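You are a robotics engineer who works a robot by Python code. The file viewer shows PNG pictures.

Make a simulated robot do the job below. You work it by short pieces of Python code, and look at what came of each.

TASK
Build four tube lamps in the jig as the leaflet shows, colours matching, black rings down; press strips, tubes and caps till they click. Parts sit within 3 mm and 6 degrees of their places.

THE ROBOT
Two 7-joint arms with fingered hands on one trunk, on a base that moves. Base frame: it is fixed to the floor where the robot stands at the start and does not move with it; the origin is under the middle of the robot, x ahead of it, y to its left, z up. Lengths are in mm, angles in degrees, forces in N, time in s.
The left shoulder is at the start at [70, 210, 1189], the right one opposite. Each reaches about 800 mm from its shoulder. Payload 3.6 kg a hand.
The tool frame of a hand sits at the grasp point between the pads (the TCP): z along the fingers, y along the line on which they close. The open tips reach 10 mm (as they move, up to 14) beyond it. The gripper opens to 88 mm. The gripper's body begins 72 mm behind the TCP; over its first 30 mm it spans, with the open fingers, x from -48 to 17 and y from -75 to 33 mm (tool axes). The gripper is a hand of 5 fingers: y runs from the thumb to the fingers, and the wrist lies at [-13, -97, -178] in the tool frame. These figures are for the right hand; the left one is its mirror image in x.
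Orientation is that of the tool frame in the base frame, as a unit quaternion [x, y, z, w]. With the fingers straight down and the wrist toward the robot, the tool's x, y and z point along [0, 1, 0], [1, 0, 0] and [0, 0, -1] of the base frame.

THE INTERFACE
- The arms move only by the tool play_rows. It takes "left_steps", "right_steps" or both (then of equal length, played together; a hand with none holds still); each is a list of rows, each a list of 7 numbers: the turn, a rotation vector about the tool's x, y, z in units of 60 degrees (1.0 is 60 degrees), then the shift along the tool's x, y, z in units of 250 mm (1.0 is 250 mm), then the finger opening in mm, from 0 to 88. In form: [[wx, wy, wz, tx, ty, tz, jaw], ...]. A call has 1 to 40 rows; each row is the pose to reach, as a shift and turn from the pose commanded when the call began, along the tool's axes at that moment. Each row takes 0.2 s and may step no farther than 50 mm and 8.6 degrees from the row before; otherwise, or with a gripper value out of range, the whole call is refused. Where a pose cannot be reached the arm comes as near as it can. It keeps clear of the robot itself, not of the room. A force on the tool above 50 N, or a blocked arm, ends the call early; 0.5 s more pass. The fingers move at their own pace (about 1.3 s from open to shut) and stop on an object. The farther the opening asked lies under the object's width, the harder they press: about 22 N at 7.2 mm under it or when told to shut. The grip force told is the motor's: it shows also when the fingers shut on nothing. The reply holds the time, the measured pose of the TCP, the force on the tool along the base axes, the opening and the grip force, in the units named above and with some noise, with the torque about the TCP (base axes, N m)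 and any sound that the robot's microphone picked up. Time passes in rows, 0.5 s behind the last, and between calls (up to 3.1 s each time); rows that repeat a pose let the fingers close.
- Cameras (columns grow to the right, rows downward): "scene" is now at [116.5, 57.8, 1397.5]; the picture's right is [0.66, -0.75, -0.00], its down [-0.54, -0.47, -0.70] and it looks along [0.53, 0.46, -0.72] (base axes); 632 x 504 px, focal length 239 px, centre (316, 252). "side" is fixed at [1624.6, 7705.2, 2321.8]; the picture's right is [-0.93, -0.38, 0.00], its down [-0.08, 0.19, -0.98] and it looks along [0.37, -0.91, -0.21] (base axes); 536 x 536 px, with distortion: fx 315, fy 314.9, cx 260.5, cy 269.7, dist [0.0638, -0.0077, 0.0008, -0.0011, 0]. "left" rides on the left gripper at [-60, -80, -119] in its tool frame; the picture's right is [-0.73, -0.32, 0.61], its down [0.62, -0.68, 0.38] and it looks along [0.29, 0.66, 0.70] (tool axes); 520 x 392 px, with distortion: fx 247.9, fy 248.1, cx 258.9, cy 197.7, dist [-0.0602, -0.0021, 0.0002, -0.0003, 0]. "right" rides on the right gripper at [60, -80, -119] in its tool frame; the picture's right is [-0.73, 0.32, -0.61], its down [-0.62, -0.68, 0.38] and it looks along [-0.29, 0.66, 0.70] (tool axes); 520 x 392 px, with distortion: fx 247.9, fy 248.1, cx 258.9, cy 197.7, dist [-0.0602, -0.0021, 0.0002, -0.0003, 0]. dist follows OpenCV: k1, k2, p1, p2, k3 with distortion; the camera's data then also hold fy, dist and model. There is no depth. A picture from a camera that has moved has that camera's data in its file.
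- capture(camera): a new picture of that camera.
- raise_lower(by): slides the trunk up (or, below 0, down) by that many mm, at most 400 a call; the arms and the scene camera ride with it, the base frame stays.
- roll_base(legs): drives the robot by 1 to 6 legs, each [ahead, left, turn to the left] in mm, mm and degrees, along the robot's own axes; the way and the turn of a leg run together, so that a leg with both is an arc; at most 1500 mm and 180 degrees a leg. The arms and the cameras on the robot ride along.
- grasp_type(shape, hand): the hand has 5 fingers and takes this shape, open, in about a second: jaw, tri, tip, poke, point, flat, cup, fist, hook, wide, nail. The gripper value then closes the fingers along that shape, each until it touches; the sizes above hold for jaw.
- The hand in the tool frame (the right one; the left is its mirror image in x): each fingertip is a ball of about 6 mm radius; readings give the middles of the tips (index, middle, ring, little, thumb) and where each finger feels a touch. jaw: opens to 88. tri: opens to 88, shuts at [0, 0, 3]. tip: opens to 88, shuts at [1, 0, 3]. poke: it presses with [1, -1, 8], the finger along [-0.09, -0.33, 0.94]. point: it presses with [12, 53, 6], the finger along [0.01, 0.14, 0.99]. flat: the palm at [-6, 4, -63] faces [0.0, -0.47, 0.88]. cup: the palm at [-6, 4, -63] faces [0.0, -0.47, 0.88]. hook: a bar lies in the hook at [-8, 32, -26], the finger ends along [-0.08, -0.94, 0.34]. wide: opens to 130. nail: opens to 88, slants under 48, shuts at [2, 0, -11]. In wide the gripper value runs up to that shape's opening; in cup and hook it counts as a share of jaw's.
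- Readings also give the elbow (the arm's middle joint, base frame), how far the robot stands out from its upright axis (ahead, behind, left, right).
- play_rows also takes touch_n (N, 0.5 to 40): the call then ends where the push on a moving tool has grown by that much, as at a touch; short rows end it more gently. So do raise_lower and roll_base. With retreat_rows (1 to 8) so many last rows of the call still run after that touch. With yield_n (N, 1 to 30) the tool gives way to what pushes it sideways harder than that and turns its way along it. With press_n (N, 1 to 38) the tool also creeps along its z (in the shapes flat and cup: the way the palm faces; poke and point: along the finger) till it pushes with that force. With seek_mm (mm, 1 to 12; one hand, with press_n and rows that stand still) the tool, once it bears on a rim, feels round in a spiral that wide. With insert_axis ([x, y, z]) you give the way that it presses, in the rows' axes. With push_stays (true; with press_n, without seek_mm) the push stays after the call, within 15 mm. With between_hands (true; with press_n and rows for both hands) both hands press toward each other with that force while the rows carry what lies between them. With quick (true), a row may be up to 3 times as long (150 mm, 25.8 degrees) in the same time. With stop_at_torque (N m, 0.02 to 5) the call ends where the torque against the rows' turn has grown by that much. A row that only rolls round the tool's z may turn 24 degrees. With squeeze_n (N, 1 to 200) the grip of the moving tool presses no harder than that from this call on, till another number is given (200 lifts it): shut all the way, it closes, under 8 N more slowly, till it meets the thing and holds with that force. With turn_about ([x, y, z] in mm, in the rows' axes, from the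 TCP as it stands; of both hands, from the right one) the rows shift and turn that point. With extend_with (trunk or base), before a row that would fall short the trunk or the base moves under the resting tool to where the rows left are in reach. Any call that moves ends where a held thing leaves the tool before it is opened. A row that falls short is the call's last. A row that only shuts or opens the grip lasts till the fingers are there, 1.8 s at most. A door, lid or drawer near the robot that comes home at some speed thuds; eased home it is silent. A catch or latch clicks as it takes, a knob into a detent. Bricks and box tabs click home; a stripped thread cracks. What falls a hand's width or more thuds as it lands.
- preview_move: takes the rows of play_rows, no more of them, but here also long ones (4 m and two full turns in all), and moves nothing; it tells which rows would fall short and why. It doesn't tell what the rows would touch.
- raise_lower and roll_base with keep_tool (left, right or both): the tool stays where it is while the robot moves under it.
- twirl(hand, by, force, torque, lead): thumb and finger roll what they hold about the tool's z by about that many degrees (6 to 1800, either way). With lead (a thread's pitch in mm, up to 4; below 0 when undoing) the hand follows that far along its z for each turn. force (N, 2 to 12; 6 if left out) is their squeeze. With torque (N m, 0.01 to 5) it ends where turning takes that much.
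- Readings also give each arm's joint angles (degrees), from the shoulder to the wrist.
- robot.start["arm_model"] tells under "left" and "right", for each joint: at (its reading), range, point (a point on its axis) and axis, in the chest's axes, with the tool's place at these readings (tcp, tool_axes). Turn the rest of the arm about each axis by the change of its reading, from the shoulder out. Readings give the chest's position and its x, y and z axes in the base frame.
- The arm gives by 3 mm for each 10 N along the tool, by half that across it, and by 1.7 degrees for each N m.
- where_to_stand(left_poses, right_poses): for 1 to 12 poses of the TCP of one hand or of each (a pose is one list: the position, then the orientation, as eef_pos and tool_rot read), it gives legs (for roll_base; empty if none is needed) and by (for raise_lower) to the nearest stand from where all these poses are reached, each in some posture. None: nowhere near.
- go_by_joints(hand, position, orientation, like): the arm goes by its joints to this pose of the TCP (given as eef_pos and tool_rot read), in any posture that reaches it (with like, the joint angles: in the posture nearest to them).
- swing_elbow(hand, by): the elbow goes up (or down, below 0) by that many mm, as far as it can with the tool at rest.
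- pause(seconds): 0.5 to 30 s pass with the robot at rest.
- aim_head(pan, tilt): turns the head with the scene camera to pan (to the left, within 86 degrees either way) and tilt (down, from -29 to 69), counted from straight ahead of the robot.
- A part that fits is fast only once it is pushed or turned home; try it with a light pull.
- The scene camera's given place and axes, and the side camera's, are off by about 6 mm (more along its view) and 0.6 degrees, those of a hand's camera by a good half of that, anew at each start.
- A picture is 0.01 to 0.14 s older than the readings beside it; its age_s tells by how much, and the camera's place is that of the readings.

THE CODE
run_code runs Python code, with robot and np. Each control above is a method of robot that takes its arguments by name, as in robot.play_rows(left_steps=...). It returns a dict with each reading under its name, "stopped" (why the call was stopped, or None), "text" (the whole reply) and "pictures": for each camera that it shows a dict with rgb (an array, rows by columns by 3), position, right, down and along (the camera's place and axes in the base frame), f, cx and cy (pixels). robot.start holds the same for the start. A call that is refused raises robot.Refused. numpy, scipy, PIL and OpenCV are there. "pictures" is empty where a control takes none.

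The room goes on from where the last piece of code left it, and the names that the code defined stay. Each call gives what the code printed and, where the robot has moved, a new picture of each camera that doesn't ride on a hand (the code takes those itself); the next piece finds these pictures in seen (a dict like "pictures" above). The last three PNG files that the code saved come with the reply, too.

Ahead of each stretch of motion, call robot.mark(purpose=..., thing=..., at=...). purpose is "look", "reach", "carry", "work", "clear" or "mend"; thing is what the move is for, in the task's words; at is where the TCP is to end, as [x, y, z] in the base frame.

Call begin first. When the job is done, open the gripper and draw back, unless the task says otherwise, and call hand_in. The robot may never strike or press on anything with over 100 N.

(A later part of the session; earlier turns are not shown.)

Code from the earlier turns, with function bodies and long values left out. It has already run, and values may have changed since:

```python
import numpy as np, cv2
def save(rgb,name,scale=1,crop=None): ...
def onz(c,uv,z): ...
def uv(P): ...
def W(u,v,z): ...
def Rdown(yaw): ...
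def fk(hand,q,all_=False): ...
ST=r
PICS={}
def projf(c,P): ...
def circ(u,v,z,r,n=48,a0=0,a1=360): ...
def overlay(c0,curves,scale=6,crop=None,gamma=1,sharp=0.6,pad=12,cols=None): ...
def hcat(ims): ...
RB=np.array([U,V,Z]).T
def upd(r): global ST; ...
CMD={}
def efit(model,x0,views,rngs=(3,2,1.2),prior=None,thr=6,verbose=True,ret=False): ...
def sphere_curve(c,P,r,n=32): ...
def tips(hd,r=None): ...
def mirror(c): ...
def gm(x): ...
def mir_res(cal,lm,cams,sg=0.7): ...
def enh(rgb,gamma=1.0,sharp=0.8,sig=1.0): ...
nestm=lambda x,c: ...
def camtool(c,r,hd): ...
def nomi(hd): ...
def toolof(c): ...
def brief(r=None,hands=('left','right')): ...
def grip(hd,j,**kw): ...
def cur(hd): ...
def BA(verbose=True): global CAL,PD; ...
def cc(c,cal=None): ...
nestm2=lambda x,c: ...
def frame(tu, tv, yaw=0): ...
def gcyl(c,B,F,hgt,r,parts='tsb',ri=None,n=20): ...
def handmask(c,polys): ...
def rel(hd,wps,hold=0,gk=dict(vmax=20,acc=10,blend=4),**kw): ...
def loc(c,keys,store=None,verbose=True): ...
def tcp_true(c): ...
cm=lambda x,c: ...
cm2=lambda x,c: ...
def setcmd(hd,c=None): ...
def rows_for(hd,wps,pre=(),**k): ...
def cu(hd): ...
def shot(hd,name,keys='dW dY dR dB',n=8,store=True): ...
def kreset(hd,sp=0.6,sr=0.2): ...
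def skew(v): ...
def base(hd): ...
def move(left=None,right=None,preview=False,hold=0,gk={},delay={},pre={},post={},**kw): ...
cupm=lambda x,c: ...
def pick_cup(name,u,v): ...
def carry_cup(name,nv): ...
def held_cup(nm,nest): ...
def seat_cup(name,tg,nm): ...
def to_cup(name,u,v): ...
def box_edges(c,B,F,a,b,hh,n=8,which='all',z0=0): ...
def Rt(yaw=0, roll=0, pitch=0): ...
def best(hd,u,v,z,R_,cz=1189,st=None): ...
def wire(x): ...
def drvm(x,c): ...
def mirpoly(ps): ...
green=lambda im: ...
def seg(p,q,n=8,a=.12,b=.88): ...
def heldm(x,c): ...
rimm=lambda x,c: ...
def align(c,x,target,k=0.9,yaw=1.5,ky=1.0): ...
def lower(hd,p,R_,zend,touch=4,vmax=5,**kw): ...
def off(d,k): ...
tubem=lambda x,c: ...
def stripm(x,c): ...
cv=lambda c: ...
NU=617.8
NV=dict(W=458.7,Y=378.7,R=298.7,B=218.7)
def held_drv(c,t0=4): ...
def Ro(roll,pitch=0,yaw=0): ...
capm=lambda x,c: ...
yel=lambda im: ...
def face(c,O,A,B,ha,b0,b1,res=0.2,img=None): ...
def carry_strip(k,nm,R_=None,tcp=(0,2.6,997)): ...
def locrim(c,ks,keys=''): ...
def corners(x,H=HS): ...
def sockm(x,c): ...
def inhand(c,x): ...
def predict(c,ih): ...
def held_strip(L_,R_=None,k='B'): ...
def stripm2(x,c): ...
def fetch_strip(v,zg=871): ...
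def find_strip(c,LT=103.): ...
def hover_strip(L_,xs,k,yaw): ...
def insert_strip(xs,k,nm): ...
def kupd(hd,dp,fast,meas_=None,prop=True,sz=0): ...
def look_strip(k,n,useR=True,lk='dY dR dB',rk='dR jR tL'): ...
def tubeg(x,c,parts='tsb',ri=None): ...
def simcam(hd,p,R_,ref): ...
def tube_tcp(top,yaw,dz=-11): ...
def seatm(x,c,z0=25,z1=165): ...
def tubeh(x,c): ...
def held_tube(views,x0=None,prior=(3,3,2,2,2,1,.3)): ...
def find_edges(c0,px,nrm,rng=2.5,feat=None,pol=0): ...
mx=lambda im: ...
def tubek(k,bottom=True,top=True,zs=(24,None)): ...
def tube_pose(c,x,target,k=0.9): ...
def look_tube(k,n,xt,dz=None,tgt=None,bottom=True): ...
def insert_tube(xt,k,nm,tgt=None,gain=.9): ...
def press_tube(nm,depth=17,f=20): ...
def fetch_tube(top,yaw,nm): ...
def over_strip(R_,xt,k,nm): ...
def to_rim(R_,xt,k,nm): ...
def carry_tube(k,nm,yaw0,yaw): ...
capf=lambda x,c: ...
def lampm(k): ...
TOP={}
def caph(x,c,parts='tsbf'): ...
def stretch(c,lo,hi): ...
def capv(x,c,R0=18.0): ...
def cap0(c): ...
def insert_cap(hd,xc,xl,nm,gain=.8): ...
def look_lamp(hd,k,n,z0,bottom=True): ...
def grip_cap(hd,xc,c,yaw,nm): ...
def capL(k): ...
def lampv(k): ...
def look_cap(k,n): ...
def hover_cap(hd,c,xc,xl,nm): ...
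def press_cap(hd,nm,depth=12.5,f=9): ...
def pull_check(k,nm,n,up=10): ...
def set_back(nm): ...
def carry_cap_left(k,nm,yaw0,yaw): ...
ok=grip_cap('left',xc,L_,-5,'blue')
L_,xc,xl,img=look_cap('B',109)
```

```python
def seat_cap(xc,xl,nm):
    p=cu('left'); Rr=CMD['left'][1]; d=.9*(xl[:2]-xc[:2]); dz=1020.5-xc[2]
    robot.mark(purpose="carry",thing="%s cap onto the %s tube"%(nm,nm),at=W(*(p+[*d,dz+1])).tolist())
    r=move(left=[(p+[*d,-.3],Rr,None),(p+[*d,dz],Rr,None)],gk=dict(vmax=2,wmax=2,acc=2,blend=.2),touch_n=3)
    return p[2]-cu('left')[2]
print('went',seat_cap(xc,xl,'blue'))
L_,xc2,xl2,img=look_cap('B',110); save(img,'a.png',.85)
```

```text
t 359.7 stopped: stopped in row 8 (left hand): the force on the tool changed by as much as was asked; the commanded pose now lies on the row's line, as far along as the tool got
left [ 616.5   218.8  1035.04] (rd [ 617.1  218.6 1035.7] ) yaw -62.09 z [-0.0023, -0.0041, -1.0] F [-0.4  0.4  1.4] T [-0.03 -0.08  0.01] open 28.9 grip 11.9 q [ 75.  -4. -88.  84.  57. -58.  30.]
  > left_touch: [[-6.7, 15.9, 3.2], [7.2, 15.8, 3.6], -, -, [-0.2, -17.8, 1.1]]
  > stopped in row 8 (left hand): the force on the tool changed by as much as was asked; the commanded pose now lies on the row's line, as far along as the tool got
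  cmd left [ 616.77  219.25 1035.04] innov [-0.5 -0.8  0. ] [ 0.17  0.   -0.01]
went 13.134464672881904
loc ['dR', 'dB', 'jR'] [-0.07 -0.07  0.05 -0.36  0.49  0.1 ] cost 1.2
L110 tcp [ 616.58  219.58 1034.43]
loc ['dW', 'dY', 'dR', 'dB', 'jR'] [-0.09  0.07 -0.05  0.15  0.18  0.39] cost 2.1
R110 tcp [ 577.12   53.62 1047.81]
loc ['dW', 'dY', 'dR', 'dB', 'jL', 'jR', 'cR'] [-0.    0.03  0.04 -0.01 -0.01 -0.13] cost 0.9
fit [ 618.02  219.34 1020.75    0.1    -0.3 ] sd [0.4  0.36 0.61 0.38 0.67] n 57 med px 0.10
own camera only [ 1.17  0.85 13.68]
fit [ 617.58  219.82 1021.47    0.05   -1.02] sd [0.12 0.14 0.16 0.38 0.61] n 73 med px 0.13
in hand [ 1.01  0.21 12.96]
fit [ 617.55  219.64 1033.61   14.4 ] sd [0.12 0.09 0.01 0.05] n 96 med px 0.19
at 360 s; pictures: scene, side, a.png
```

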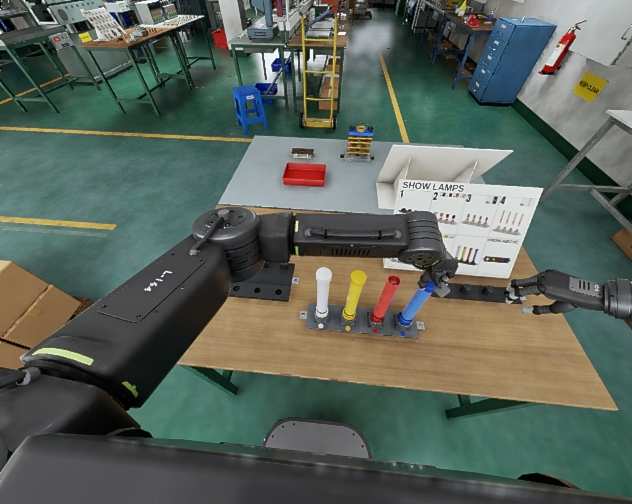

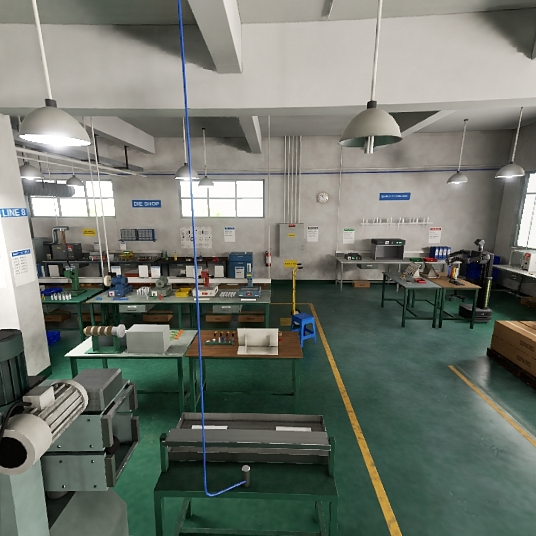

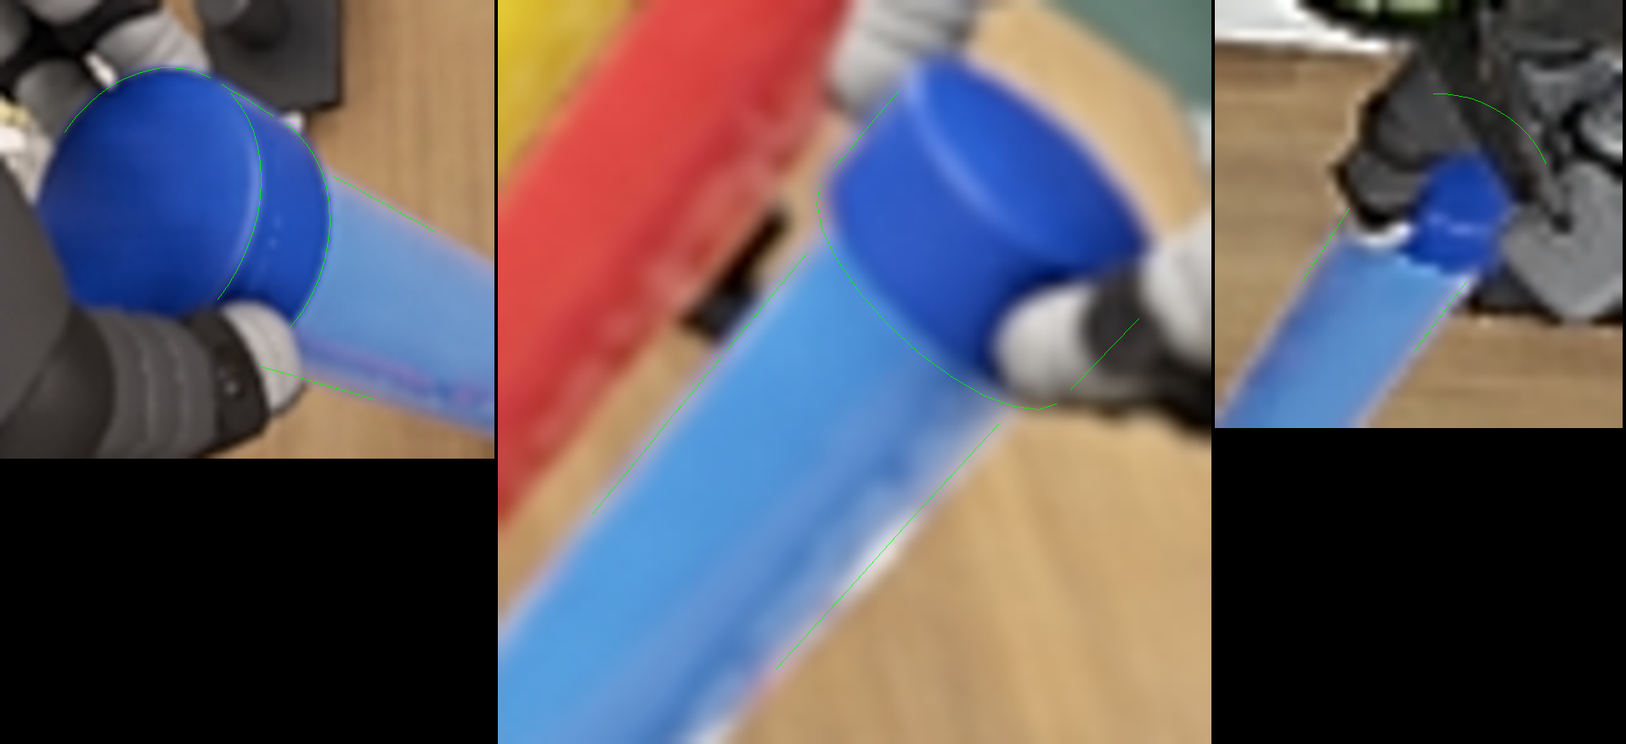

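```python
def click_cap(nm,d,depth=7.0):
    p=cu('left'); Rr=CMD['left'][1]
    robot.mark(purpose="work",thing="press the %s cap onto its tube"%nm,at=W(*(p+[*d,-2])).tolist())
    r=move(left=[(p+[*d,-depth],Rr,None)],gk=dict(vmax=1.2,wmax=2,acc=1.2,blend=.2),hold=1,squeeze_n=16)
    return r.get('heard')
print(click_cap('blue',(.6,0)))
L_,xc2,xl2,img=look_cap('B',111); save(img,'a.png',.85)
```

```text
t 361.3 stopped: None
left [ 618.13  219.53 1032.17] (rd [ 618.3  219.8 1032. ] ) yaw -62.08 z [0.0003, -0.0078, -1.0] F [ 1.4 -0.5  9.8] T [-0.04 -0.04 -0.01] open 27.4 grip 16.4 q [ 74.  -4. -88.  83.  57. -57.  30.]
  > left_touch: [[-6.2, 16.0, 3.1], [6.0, 16.8, 3.3], -, -, [-0.6, -16.9, 1.5]]
  > heard: snap
  cmd left [ 617.4   219.28 1028.17] innov [0.3 0.4 1. ] [-0.1  -0.15  0.01]
snap
loc ['dR', 'dB', 'jR'] [-0.01 -0.01  0.    0.04  0.1   0.1 ] cost 0.2
L111 tcp [ 618.01  219.38 1032.21]
loc ['dW', 'dY', 'dR', 'dB', 'jR'] [-0.09  0.01 -0.03 -0.12  0.12  0.22] cost 1.3
R111 tcp [ 576.52   54.01 1047.57]
loc ['dW', 'dY', 'dR', 'dB', 'jL', 'jR', 'cR'] [-0.02  0.03 -0.   -0.02 -0.01 -0.14] cost 1.1
fit [ 619.71  218.43 1019.23    0.17    0.6 ] sd [0.33 0.31 0.5  0.39 0.63] n 58 med px 0.11
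own camera only [ 1.1   1.55 12.99]
fit [ 618.47  219.54 1021.1     0.59   -0.21] sd [0.1  0.12 0.13 0.39 0.52] n 76 med px 0.14
in hand [ 0.52  0.   11.11]
fit [ 618.2   219.44 1033.61   14.47] sd [0.12 0.1  0.01 0.05] n 96 med px 0.16
at 361 s; pictures: scene, side, a.png
```

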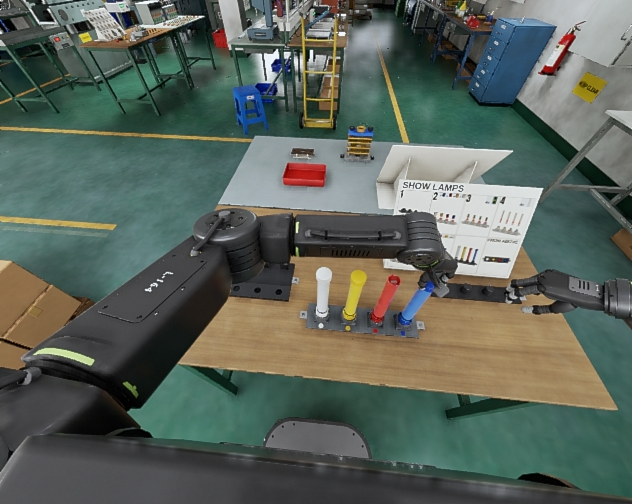

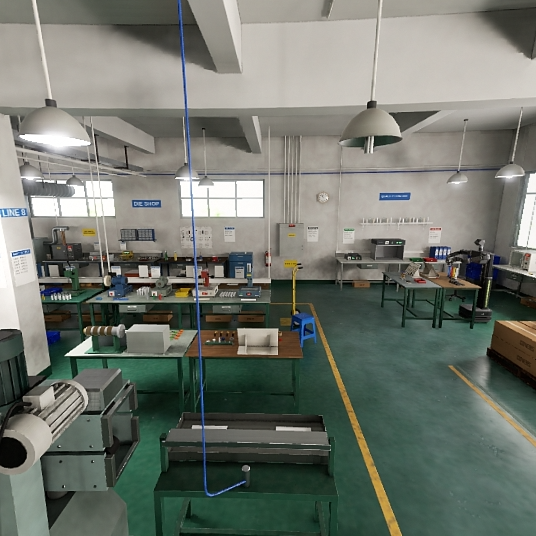

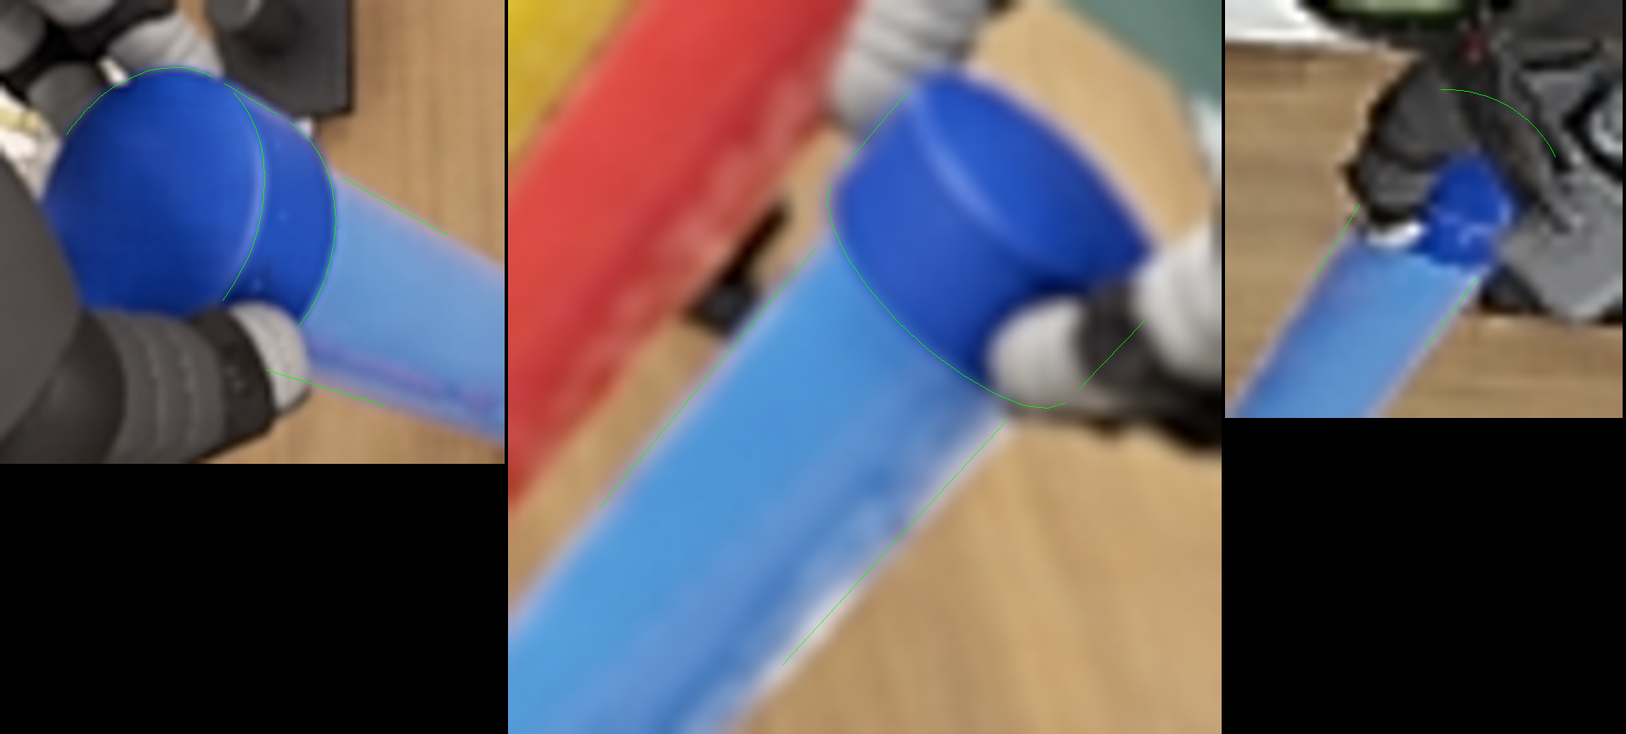

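```python
def pull_check(k,nm,n,up=10):
    p=cu('left'); Rr=CMD['left'][1]; R0_=PICS['R%d'%(n-1)]
    robot.mark(purpose="work",thing="try the %s lamp's fits with a light pull"%nm,at=W(*(p+[0,0,up])).tolist())
    r=move(left=[(p+[-.2,-.2,up],Rr,None)],gk=dict(vmax=2.5,acc=2.5),hold=1)
    R1=shot('right','R%d'%n,'dW dY dR dB jR',store=False); q=projf(cc(R1),W(NU,NV[k],850)).astype(int).ravel(); cr=(q[0]-26,q[1]-26,q[0]+26,q[1]+26)
    save(hcat([overlay(c,[circ(NU,NV[k],850.2,18.2)],17,crop=cr,gamma=.7) for c in (R0_,R1)]),'a.png')
    return r.get('heard')
print(pull_check('B','blue',112,10))
```

```text
t 362.8 stopped: None
left [ 617.76  219.01 1037.76] (rd [ 617.3  219.4 1037.7] ) yaw -62.07 z [-0.0016, -0.005, -1.0] F [ 0.6  0.4 -0.6] T [-0.05 -0.05  0.02] open 26.9 grip 16.5 q [ 75.  -4. -88.  84.  57. -58.  30.]
  > left_touch: [[-6.1, 15.2, 3.0], [5.4, 17.7, 2.2], -, -, [-0.8, -16.6, 1.5]]
  cmd left [ 617.38  219.06 1037.99] innov [ 0.6 -0.1 -0.4] [ 0.08 -0.01  0.02]
loc ['dW', 'dY', 'dR', 'dB', 'jR'] [-0.06  0.01 -0.07  0.05  0.19  0.22] cost 1.7
R112 tcp [ 577.07   53.72 1047.68]
None
at 363 s; pictures: scene, side, a.png
```

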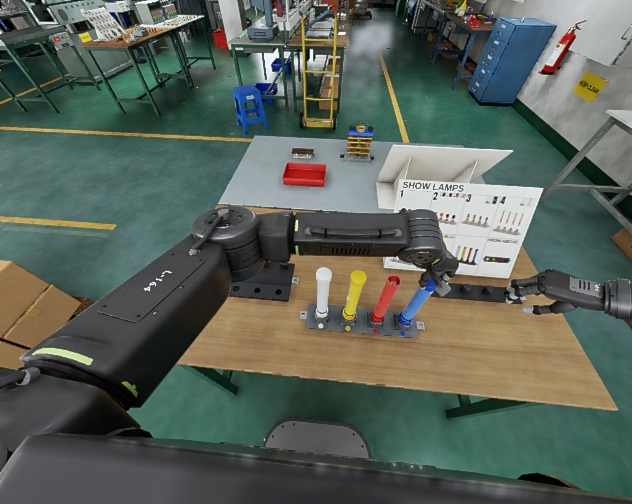

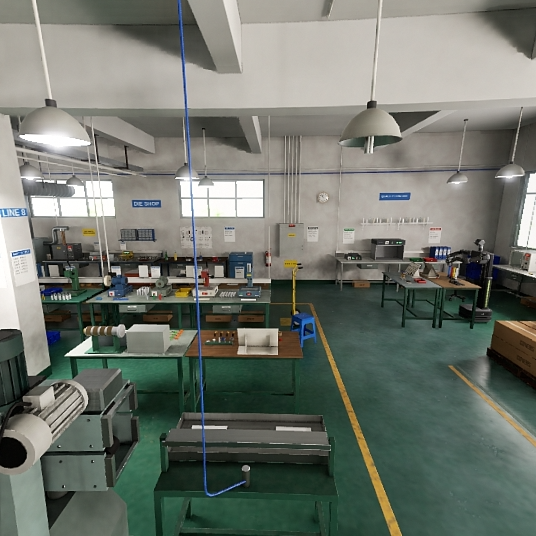

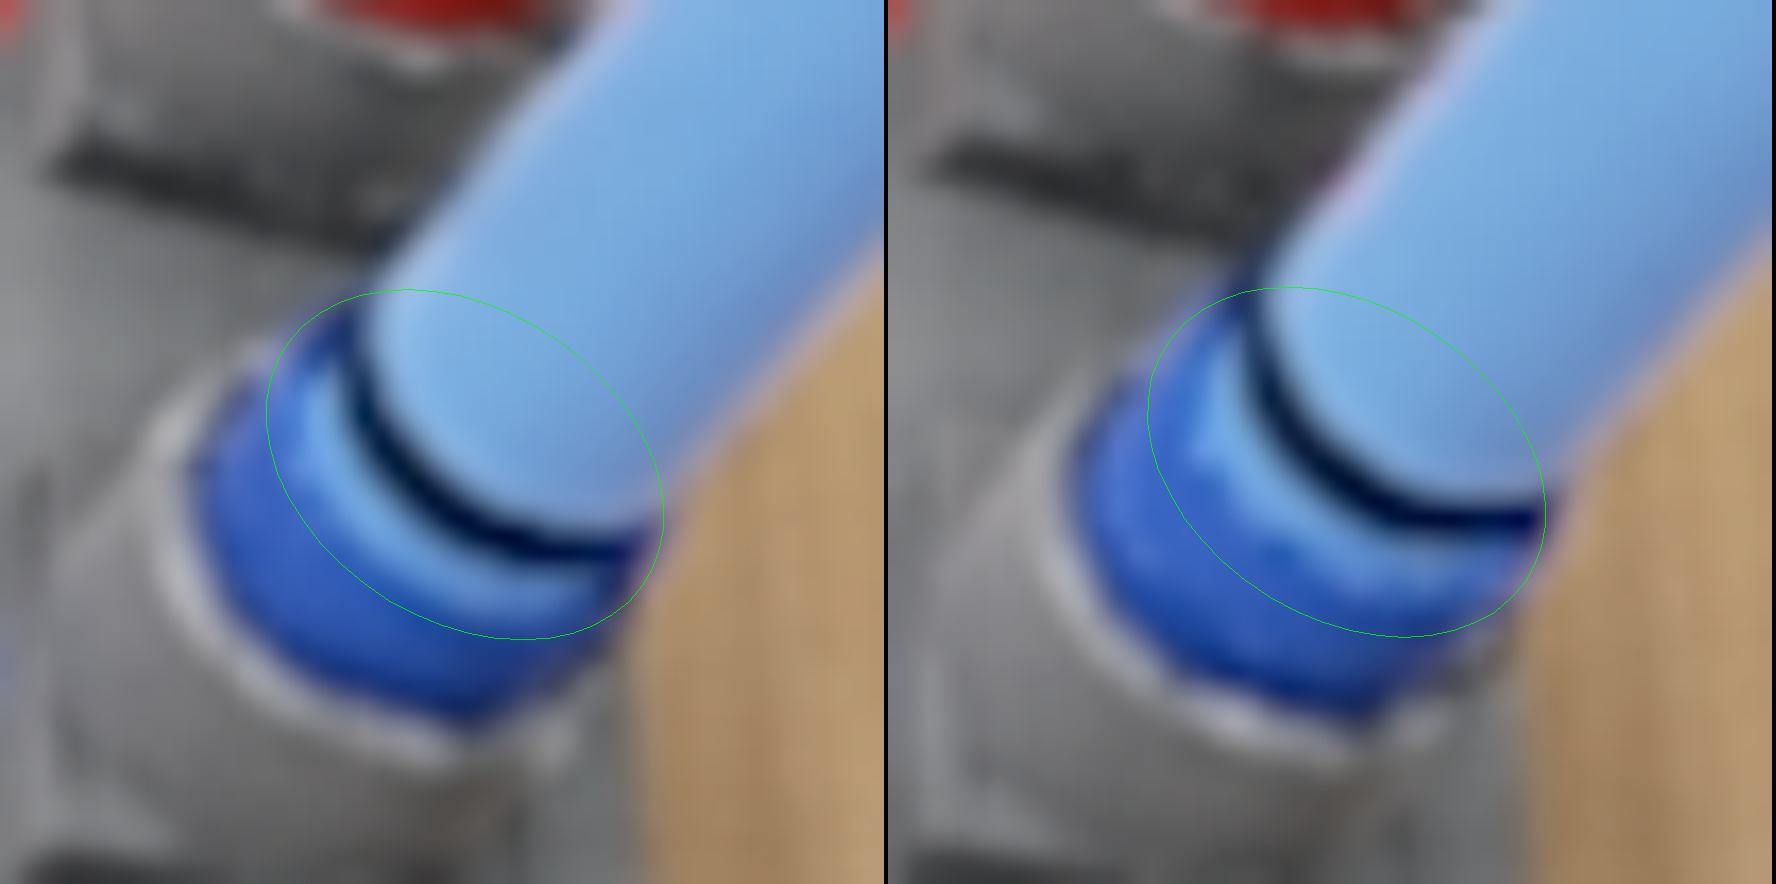

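```python
print(uv(ST['left_elbow']),ST['left_joint angles'],uv(ST['chest position']),ST['robot x, y, heading'])
def segd(a,b,p):
    t=np.clip((p-a)@(b-a)/((b-a)@(b-a)),0,1); return np.linalg.norm(a+t*(b-a)-p)
LP=[np.array([NU,NV[k],z]) for k in 'WYRB' for z in (1025,990,950)]
def clear(sh,el,wr): return min(min(segd(sh,el,p)-62,segd(el,wr,p)-50) for p in LP)-20
def family(st,cz,tcp,R_):
    Rt_=RB.T@R_; wr=np.array(tcp)+Rt_@[13,-97,-178]; sh=np.array([st[0]+68,st[1]+212,cz]); d=np.linalg.norm(wr-sh); e=(wr-sh)/d
    a=(308**2-293**2+d*d)/(2*d); r=np.sqrt(max(308**2-a*a,0)); left=np.cross([0,0,1],e); left/=np.linalg.norm(left); up=np.cross(e,left)
    return round(d),[(s,round(clear(sh,sh+a*e+r*(np.cos(np.radians(s))*left+np.sin(np.radians(s))*up),wr))) for s in(-45,-20,0,20,45)]
for st,cz,yaw in [((270,240),1300,-20),((290,240),1300,-20),((290,240),1340,-20),((290,330),1300,-35),((300,330),1340,-35),((300,380),1300,-45),((300,420),1300,-50),((310,444),1280,-55),((300,150),1340,-10),((310,300),1360,-30)]:
    print(st,cz,yaw,family(st,cz,(882,306,811),Rdown(yaw)),best('left',882,306,811,Rdown(yaw),cz,st=st))
```

```text
[ 535.48  602.3  1218.3 ] [74.9, -4.0, -88.0, 83.8, 57.2, -57.8, 29.8] [ 176.88  437.52 1296.5 ] [12.8, 477.0, 20.3]
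(270, 240) 1300 -20 (562, [(-45, -40), (-20, -16), (0, 9), (20, 32), (45, 52)]) (np.float64(0.0), -38, [54.0, 15.0, -87.0, 52.0, 41.0, -32.0, 39.0])
(290, 240) 1300 -20 (546, [(-45, -50), (-20, -14), (0, 15), (20, 41), (45, 63)]) (np.float64(0.0), -42, [53.0, 19.0, -87.0, 60.0, 35.0, -35.0, 45.0])
(290, 240) 1340 -20 (570, [(-45, -18), (-20, 2), (0, 23), (20, 44), (45, 57)]) (np.float64(0.0), -37, [51.0, 14.0, -90.0, 48.0, 36.0, -27.0, 44.0])
(290, 330) 1300 -35 (574, [(-45, -20), (-20, 7), (0, 26), (20, 42), (45, 57)]) (np.float64(0.0), -28, [54.0, 5.0, -87.0, 46.0, 51.0, -29.0, 19.0])
(300, 330) 1340 -35 (589, [(-45, 0), (-20, 17), (0, 30), (20, 42), (45, 53)]) (np.float64(0.0), -23, [50.0, -0.0, -87.0, 34.0, 55.0, -23.0, 11.0])
(300, 380) 1300 -45 (589, [(-45, 2), (-20, 20), (0, 33), (20, 43), (45, 52)]) (np.float64(0.0), -19, [50.0, -4.0, -73.0, 35.0, 56.0, -31.0, -8.0])
(300, 420) 1300 -50 (607, [(-45, 20), (-20, 20), (0, 20), (20, 20), (45, 20)]) (np.float64(15.5), -2, [55.0, -21.0, -86.0, 6.0, 96.0, -27.0, -39.0])
(310, 444) 1280 -55 (604, [(-45, 22), (-20, 22), (0, 22), (20, 22), (45, 22)]) (np.float64(2.2), -3, [57.0, -20.0, -84.0, 12.0, 88.0, -30.0, -36.0])
(300, 150) 1340 -10 (549, [(-45, -33), (-20, -2), (0, 21), (20, 40), (45, 58)]) (np.float64(0.0), -49, [48.0, 26.0, -85.0, 59.0, 28.0, -31.0, 54.0])
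(310, 300) 1360 -30 (584, [(-45, 1), (-20, 19), (0, 35), (20, 49), (45, 64)]) (np.float64(0.0), -28, [49.0, 5.0, -90.0, 39.0, 45.0, -22.0, 28.0])
at 363 s; pictures: none, as the robot has not moved
```

```python
r=set_back('blue')
p=cu('left'); Rr=CMD['left'][1]
robot.mark(purpose="reach",thing="red cap",at=W(881,306,811).tolist())
mv=dict(left=[(p+[0,0,58],Rr,48),((690,262,1092),Rdown(-50),50)],pre=dict(left=[48]),gk=dict(blend=[22],acc=13))
if not r.get('heard') and 'every row is in reach' in move(**mv,preview=True)['text']:
    move(**mv)
    r=upd(robot.roll_base(legs=[[110,-185,0]],keep_tool='left')); brief(r,['left','right']); print(r['robot x, y, heading'],uv(r['chest position']),'elbow',uv(r['left_elbow']))
    CMD.clear()
    for hd in('left','right'): base(hd); kreset(hd,1.3,0.25)
```

```text
t 364.0 stopped: None
left [ 616.8   219.39 1033.32] (rd [ 617.3  219.1 1032.9] ) yaw -62.03 z [-0.0016, -0.0054, -1.0] F [0.4 0.1 2.3] T [-0.05 -0.07  0.04] open 27.1 grip 15.8 q [ 74.  -4. -88.  84.  57. -57.  30.]
  > left_touch: [[-6.6, 16.1, 3.2], [7.0, 16.9, 2.7], -, -, [-0.9, -16.7, 1.6]]
  cmd left [ 617.01  219.07 1033.1 ] innov [-0.3  0.4  0.3] [ 0.04 -0.01  0.05]
7 rows; every row is in reach
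left 
t 367.0 stopped: None
left [ 689.1   263.46 1092.35] (rd [ 688.3  264.  1091.9] ) yaw -49.98 z [-0.0024, -0.0038, -1.0] F [ 0.3 -0.3  0.3] T [-0.   -0.04  0.02] open 48.8 grip 0.1 q [ 82.   0. -85.  80.  62. -61.  33.]
  cmd left [ 689.94  262.14 1092.  ] innov [-0.9  1.5  0.3] [-0.22  0.14  0.02]
t 371.9 stopped: None
left [ 690.87  263.24 1092.24] (rd [ 690.7  262.9 1092.1] ) yaw -49.88 z [0.0007, -0.0028, -1.0] F [-1.1 -0.6 -0.6] T [-0.01  0.03 -0.01] open 48.8 grip 0.2 q [ 81.  38. -86. 130.  58. -66.  46.]
right [ 690.27 -129.71 1047.36] (rd [ 690.6 -130.3 1047.1] ) yaw 60.06 z [0.1583, 0.27, -0.9498] F [-0.  -0.1 -0.4] T [ 0.02 -0.03 -0.04] open 25.1 grip 0.1 q [  92.   98. -111.  102.  145.  -50.  -86.]
[182.0, 338.7, 20.4] [ 291.5  255.  1294.7] elbow [ 610.18  638.54 1254.  ]
at 372 s; pictures: scene, side
```

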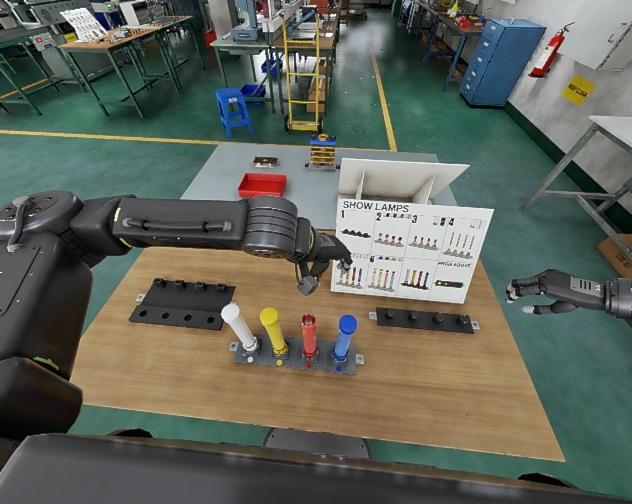

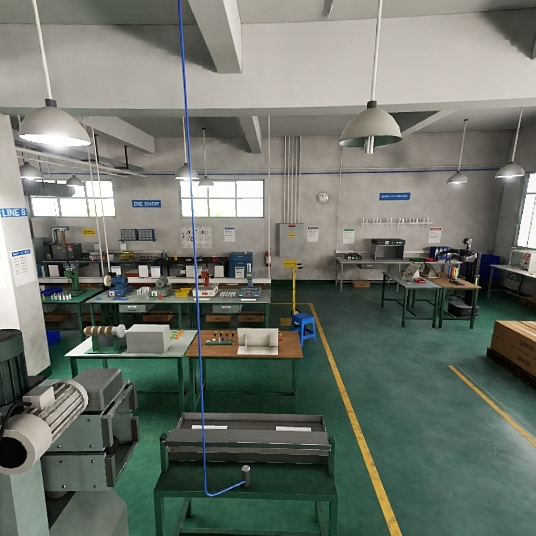

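```python
S=shot('scene','S113','dW dY dR dB jL jR cL cR tL tR',store=False); L_=shot('left','L113','dW dY dR dB jR tL',store=False); R_=shot('right','R113','dW dY dR dB jR',store=False)
st=uv(ST['chest position']); print(st)
for yaw in(0,-8,-15): print(yaw,family(st[:2],st[2],(882,306,811),Rdown(yaw)),best('left',882,306,811,Rdown(yaw),st[2],st=st[:2]))
def armpts(hd='left'):
    P,Rq,pts,axs=fk(hd,ST[hd+'_joint angles'],True); A=np.array(ST['chest axes']).T; return np.array([uv(np.array(ST['chest position'])+A@p) for p in pts])
def swivel():
    a=armpts(); sh,el,wr=a[1],a[3],a[5]; e=(wr-sh)/np.linalg.norm(wr-sh); left=np.cross([0,0,1],e); left/=np.linalg.norm(left); up=np.cross(e,left)
    print('sh',sh.round(0),'el',el.round(0),'wr',wr.round(0),'swivel %.0f'%np.degrees(np.arctan2((el-sh)@up,(el-sh)@left)),'clear %.0f'%clear(sh,el,wr))
swivel()
cur_=[circ(882,306,815.8,18),seg([820,252,803],[969,252,1066]),seg([820,252,803],[1004,252,803])]
save(hcat([overlay(L_,cur_,2,crop=(0,0,520,392),gamma=.8),overlay(R_,cur_,1.7,crop=(0,0,520,392),gamma=.8)]),'a.png')
```

```text
loc ['dW', 'dY', 'dR', 'dB', 'jL', 'jR', 'cL', 'tL', 'tR'] [-0.01 -0.01  0.01  0.13 -0.21 -0.59] cost 4.0
loc ['dR', 'dB', 'tL'] [-0.07  0.03  0.05  0.25  0.45  0.25] cost 1.6
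L113 tcp [ 690.96  264.03 1091.81]
loc ['dW', 'dY', 'dR', 'dB', 'jR'] [-0.06  0.02 -0.01 -0.05  0.09  0.04] cost 0.9
R113 tcp [ 690.05 -129.27 1047.47]
[ 291.5  255.  1294.7]
Traceback (most recent call last):
  File "code160", line 3, in <module>
    for yaw in(0,-8,-15): print(yaw,family(st[:2],st[2],(882,306,811),Rdown(yaw)),best('left',882,306,811,Rdown(yaw),st[2],st=st[:2]))
                                                                                  ~~~~^^^^^^^^^^^^^^^^^^^^^^^^^^^^^^^^^^^^^^^^^^^^^^^
  File "code37", line 7, in best
    su,sv=st or (SU,SV); res=[]
          ^^^^^^^^^^^^^
ValueError: The truth value of an array with more than one element is ambiguous. Use a.any() or a.all()
at 372 s; pictures: none, as the robot has not moved
```

```python
st=tuple(float(t) for t in uv(ST['chest position']))
for yaw in(0,-8,-15): print(yaw,family(st[:2],st[2],(882,306,811),Rdown(yaw)),best('left',882,306,811,Rdown(yaw),st[2],st=st[:2]))
def armpts(hd='left'):
    P,Rq,pts,axs=fk(hd,ST[hd+'_joint angles'],True); A=np.array(ST['chest axes']).T; return np.array([uv(np.array(ST['chest position'])+A@p) for p in pts])
def swivel():
    a=armpts(); sh,el,wr=a[1],a[3],a[5]; e=(wr-sh)/np.linalg.norm(wr-sh); left=np.cross([0,0,1],e); left/=np.linalg.norm(left); up=np.cross(e,left)
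    print('sh',sh.round(0),'el',el.round(0),'wr',wr.round(0),'swivel %.0f'%np.degrees(np.arctan2((el-sh)@up,(el-sh)@left)),'clear %.0f'%clear(sh,el,wr))
swivel()
cur_=[circ(882,306,815.8,18),seg([820,252,803],[969,252,1066]),seg([820,252,803],[1004,252,803])]
save(hcat([overlay(L_,cur_,2,crop=(0,0,520,392),gamma=.8),overlay(R_,cur_,1.7,crop=(0,0,520,392),gamma=.8)]),'a.png')
```

```text
0 (544, [(-45, -48), (-20, -16), (0, 16), (20, 44), (45, 57)]) (np.float64(0.0), -32, [54.0, 14.0, -89.0, 61.0, 23.0, -49.0, 74.0])
-8 (543, [(-45, -52), (-20, -16), (0, 15), (20, 42), (45, 59)]) (np.float64(0.0), -37, [53.0, 16.0, -87.0, 62.0, 25.0, -44.0, 64.0])
-15 (544, [(-45, -52), (-20, -14), (0, 16), (20, 42), (45, 62)]) (np.float64(0.0), -40, [53.0, 17.0, -87.0, 62.0, 29.0, -40.0, 55.0])
sh [ 357.  464. 1295.] el [ 611.  635. 1258.] wr [ 636.  344. 1271.] swivel -5 clear 171
at 372 s; pictures: a.png
```

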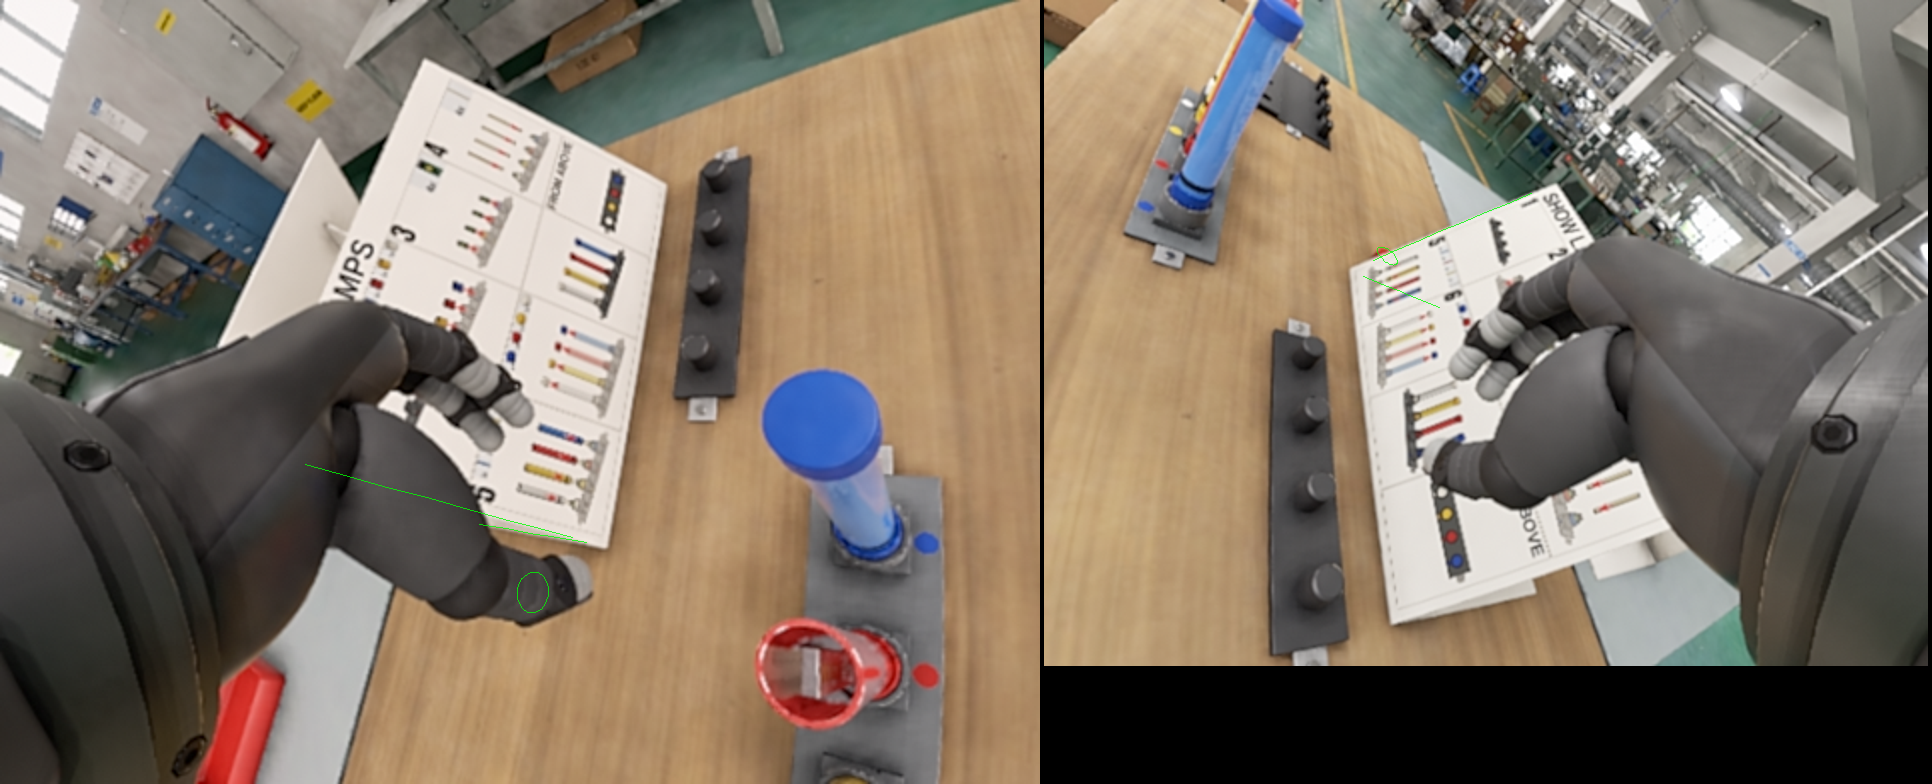

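```python
print('leaflet corner',uv(onz(cc(L_),(303.5,273.5),803)))
G=Rdown(-8)
robot.mark(purpose="reach",thing="red cap",at=W(881,306,811).tolist())
mv=dict(left=[((800,316,1075),Rdown(-18),52),((872,316,995),G,52),((880,311,925),G,52)],gk=dict(blend=[45,30],acc=12))
if 'every row is in reach' in move(**mv,preview=True)['text']: move(**mv)
swivel()
L_=shot('left','L114','tL',store=False); S=shot('scene','S114','dW dY dR dB jL jR cL cR tL tR',store=False); L_.pop('pd',None)
save(hcat([overlay(L_,cur_,2,crop=(0,0,520,392),gamma=.8)]),'a.png')
```

```text
leaflet corner [819.56 252.98 803.  ]
12 rows; every row is in reach
left 
t 375.1 stopped: None
left [879.66 311.97 925.04] (rd [880.2 311.8 924.6] ) yaw -8.06 z [-0.002, -0.0016, -1.0] F [ 0.2 -0.5 -0.1] T [ 0.02 -0.02  0.  ] open 50.4 grip 0.0 q [ 66.  25. -90.  83.  35. -58.  66.]
  cmd left [879.75 311.43 924.91] innov [-0.3  1.   0. ] [-0.09  0.11 -0.06]
sh [ 356.  465. 1293.] el [ 622.  569. 1176.] wr [ 784.  336. 1103.] swivel -7 clear 71
loc [] [0. 0. 0. 0. 0. 0.] cost 0.0
L114 tcp [879.13 312.12 925.49]
loc ['dW', 'dY', 'dR', 'dB', 'jL', 'jR', 'tL', 'tR'] [-0.01  0.01  0.03 -0.02 -0.13 -0.33] cost 2.2
at 375 s; pictures: scene, side, a.png
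```

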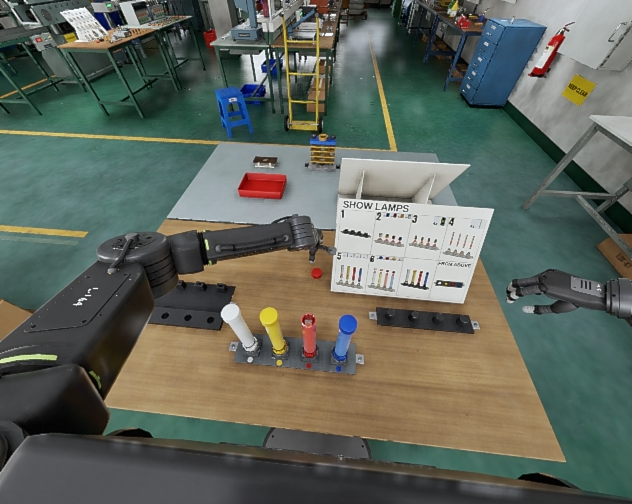

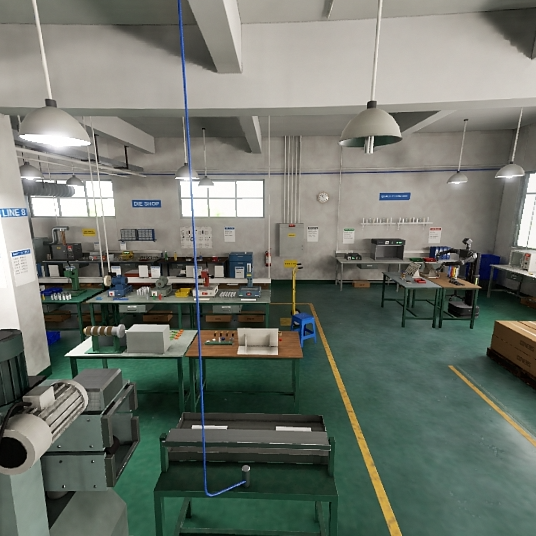

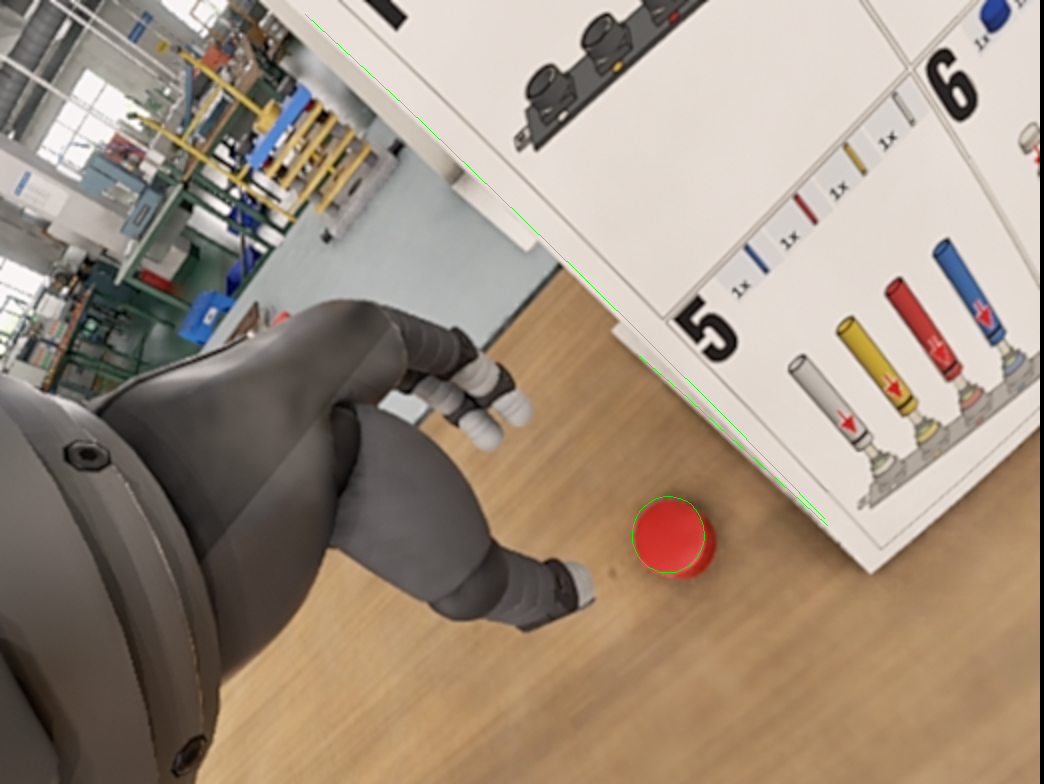

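```python
xc=efit(capf,[882,306,815.8,17.9],[L_,S],prior=[3,3,.3,.2],rngs=(3,2,1.2))
robot.mark(purpose="reach",thing="red cap",at=W(881,306,811).tolist())
r=upd(robot.swing_elbow(hand='left',by=85)); brief(r,['left']); swivel()
CMD.pop('left'); base('left'); kreset('left',1.3,0.25)
g=tube_tcp((xc[0],xc[1],811.8),-8,0)
mv=dict(left=[(g+[0,0,60],G,52),(g+[0,0,26],G,52)],gk=dict(blend=[15],acc=10,vmax=30))
if 'every row is in reach' in move(**mv,preview=True)['text']: move(**mv,hold=1)
swivel()
L_=shot('left','L115','',store=False)
xc=efit(capf,[*xc[:2],815.8,17.9],[L_],prior=[3,3,.5,.3],rngs=(4,3,2,1.2))
save(overlay(L_,[p for p,o in capf(xc,cc(L_))],5,gamma=.8,pad=60),'a.png')
```

```text
fit [880.85 306.21 815.69  17.68] sd [0.1  0.07 0.24 0.06] n 159 med px 0.17
t 376.4 stopped: None
left [880.27 312.06 925.31] (rd [880.8 311.9 924.9] ) yaw -8.06 z [-0.0009, -0.0032, -1.0] F [ 0.7 -0.5 -0.9] T [0.   0.   0.03] open 50.4 grip 0.1 q [  87.   19. -122.   83.   45.  -44.   87.]
sh [ 356.  465. 1293.] el [ 653.  543. 1263.] wr [ 785.  337. 1103.] swivel 25 clear 108
6 rows; every row is in reach
left 
t 378.2 stopped: None
left [878.85 306.39 836.77] (rd [878.4 306.  836.5] ) yaw -8.02 z [-0.0019, -0.0023, -1.0] F [-0.2 -0.5  0.9] T [ 0.02  0.   -0.02] open 50.4 grip 0.0 q [  75.   13. -123.   69.   37.  -38.   90.]
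  cmd left [879.37 306.3  837.32] innov [-1.1  0.1 -1. ] [-0.13  0.11 -0.02]
sh [ 356.  464. 1295.] el [ 645.  513. 1200.] wr [ 783.  331. 1017.] swivel 24 clear 60
L115 tcp [879.3  306.79 837.03]
fit [882.77 306.48 815.17  17.97] sd [0.11 0.07 0.17 0.06] n 80 med px 0.18
at 378 s; pictures: scene, side, a.png
```

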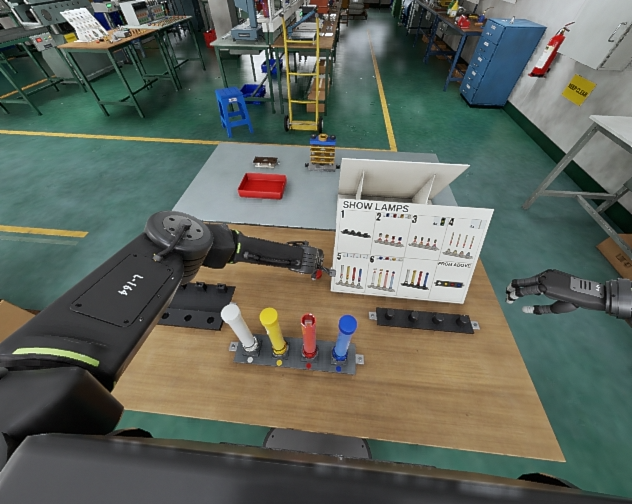

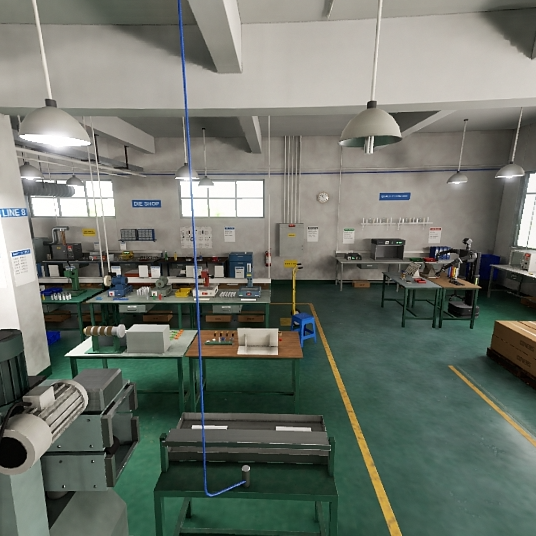

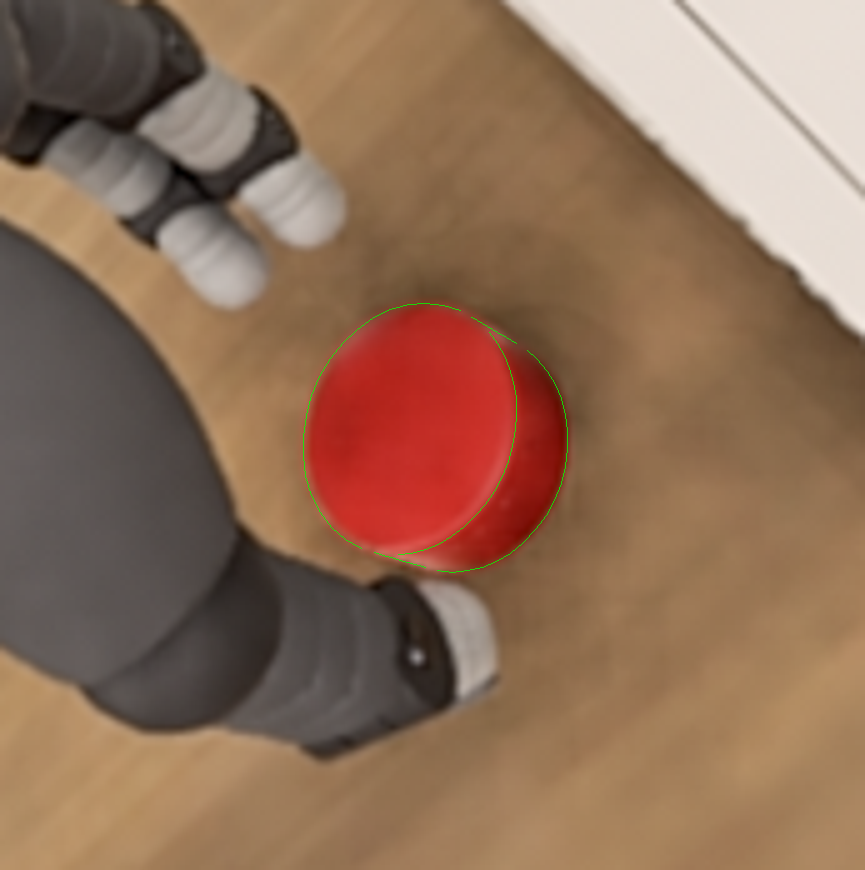

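```python
ok=grip_cap('left',xc,L_,-8,'red'); swivel(); print(ok)
for yaw in(-45,-60,-75,-90):
    print(yaw,best('left',618,298,1033,Rdown(yaw),st[2],st=st[:2]))
TOP['R']=efit(lampm('R'),[NU,NV['R'],1033,14.5],[PICS['S113'],PICS['L113']],prior=[3,3,1,.3],rngs=(2,1.5,1))
def red_way(yaw):
    p=cu('left'); G=Rdown(yaw); o=uv(G@[1.2,0,0]); tgt=np.array([TOP['R'][0]-o[0]-.4,TOP['R'][1]-o[1],1051]); Ri=lambda f:Rdown(-8+f*(yaw+8))
    return tgt,dict(left=[(p+[-3,6,85],Ri(0),None),((845,318,1050),Ri(.08),None),((725,306,1082),Ri(.55),None),((tgt[0],tgt[1],1072),G,None),(tgt,G,None)],gk=dict(blend=[30,50,45,14],acc=12))
for yaw in(-60,-75): move(**red_way(yaw)[1],preview=True)
```

```text
t 382.1 stopped: None
left [882.42 305.52 811.27] (rd [882.1 304.7 811.2] ) yaw -8.11 z [0.0044, 0.0088, -1.0] F [-0.4  1.3  0.5] T [-0.02  0.02  0.01] open 29.1 grip 9.9 q [  69.   11. -119.   62.   35.  -37.   86.]
  > left_touch: [[-5.3, 15.9, 3.9], [7.1, 15.4, 3.0], -, -, [-0.4, -17.5, 2.1]]
  cmd left [882.33 305.84 811.46] innov [ 0.5 -0.8 -0.7] [ 0.5  -0.25 -0.11]
[[-7.0, 20.6, 2.4], [8.3, 18.7, 2.8], [20.7, -3.2, -55.9], [30.6, -4.8, -58.9], [0.0, -23.8, 2.8]]
sh [ 356.  464. 1295.] el [ 636.  502. 1173.] wr [785. 328. 991.] swivel 19 clear 41
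True
-45 (np.float64(15.0), 0, [80.0, 46.0, -103.0, 144.0, 36.0, -66.0, 65.0])
-60 (np.float64(0.0), -2, [69.0, 50.0, -90.0, 142.0, 47.0, -60.0, 38.0])
-75 (np.float64(0.0), -6, [65.0, 51.0, -84.0, 138.0, 62.0, -56.0, 13.0])
-90 (np.float64(0.0), -11, [67.0, 50.0, -83.0, 133.0, 77.0, -55.0, -10.0])
fit [ 616.47  297.99 1044.51   14.04] sd [0.31 0.13 1.74 0.13] n 110 med px 0.25
16 rows; every row is in reach
left 
17 rows; every row is in reach
left
at 382 s; pictures: scene, side
```

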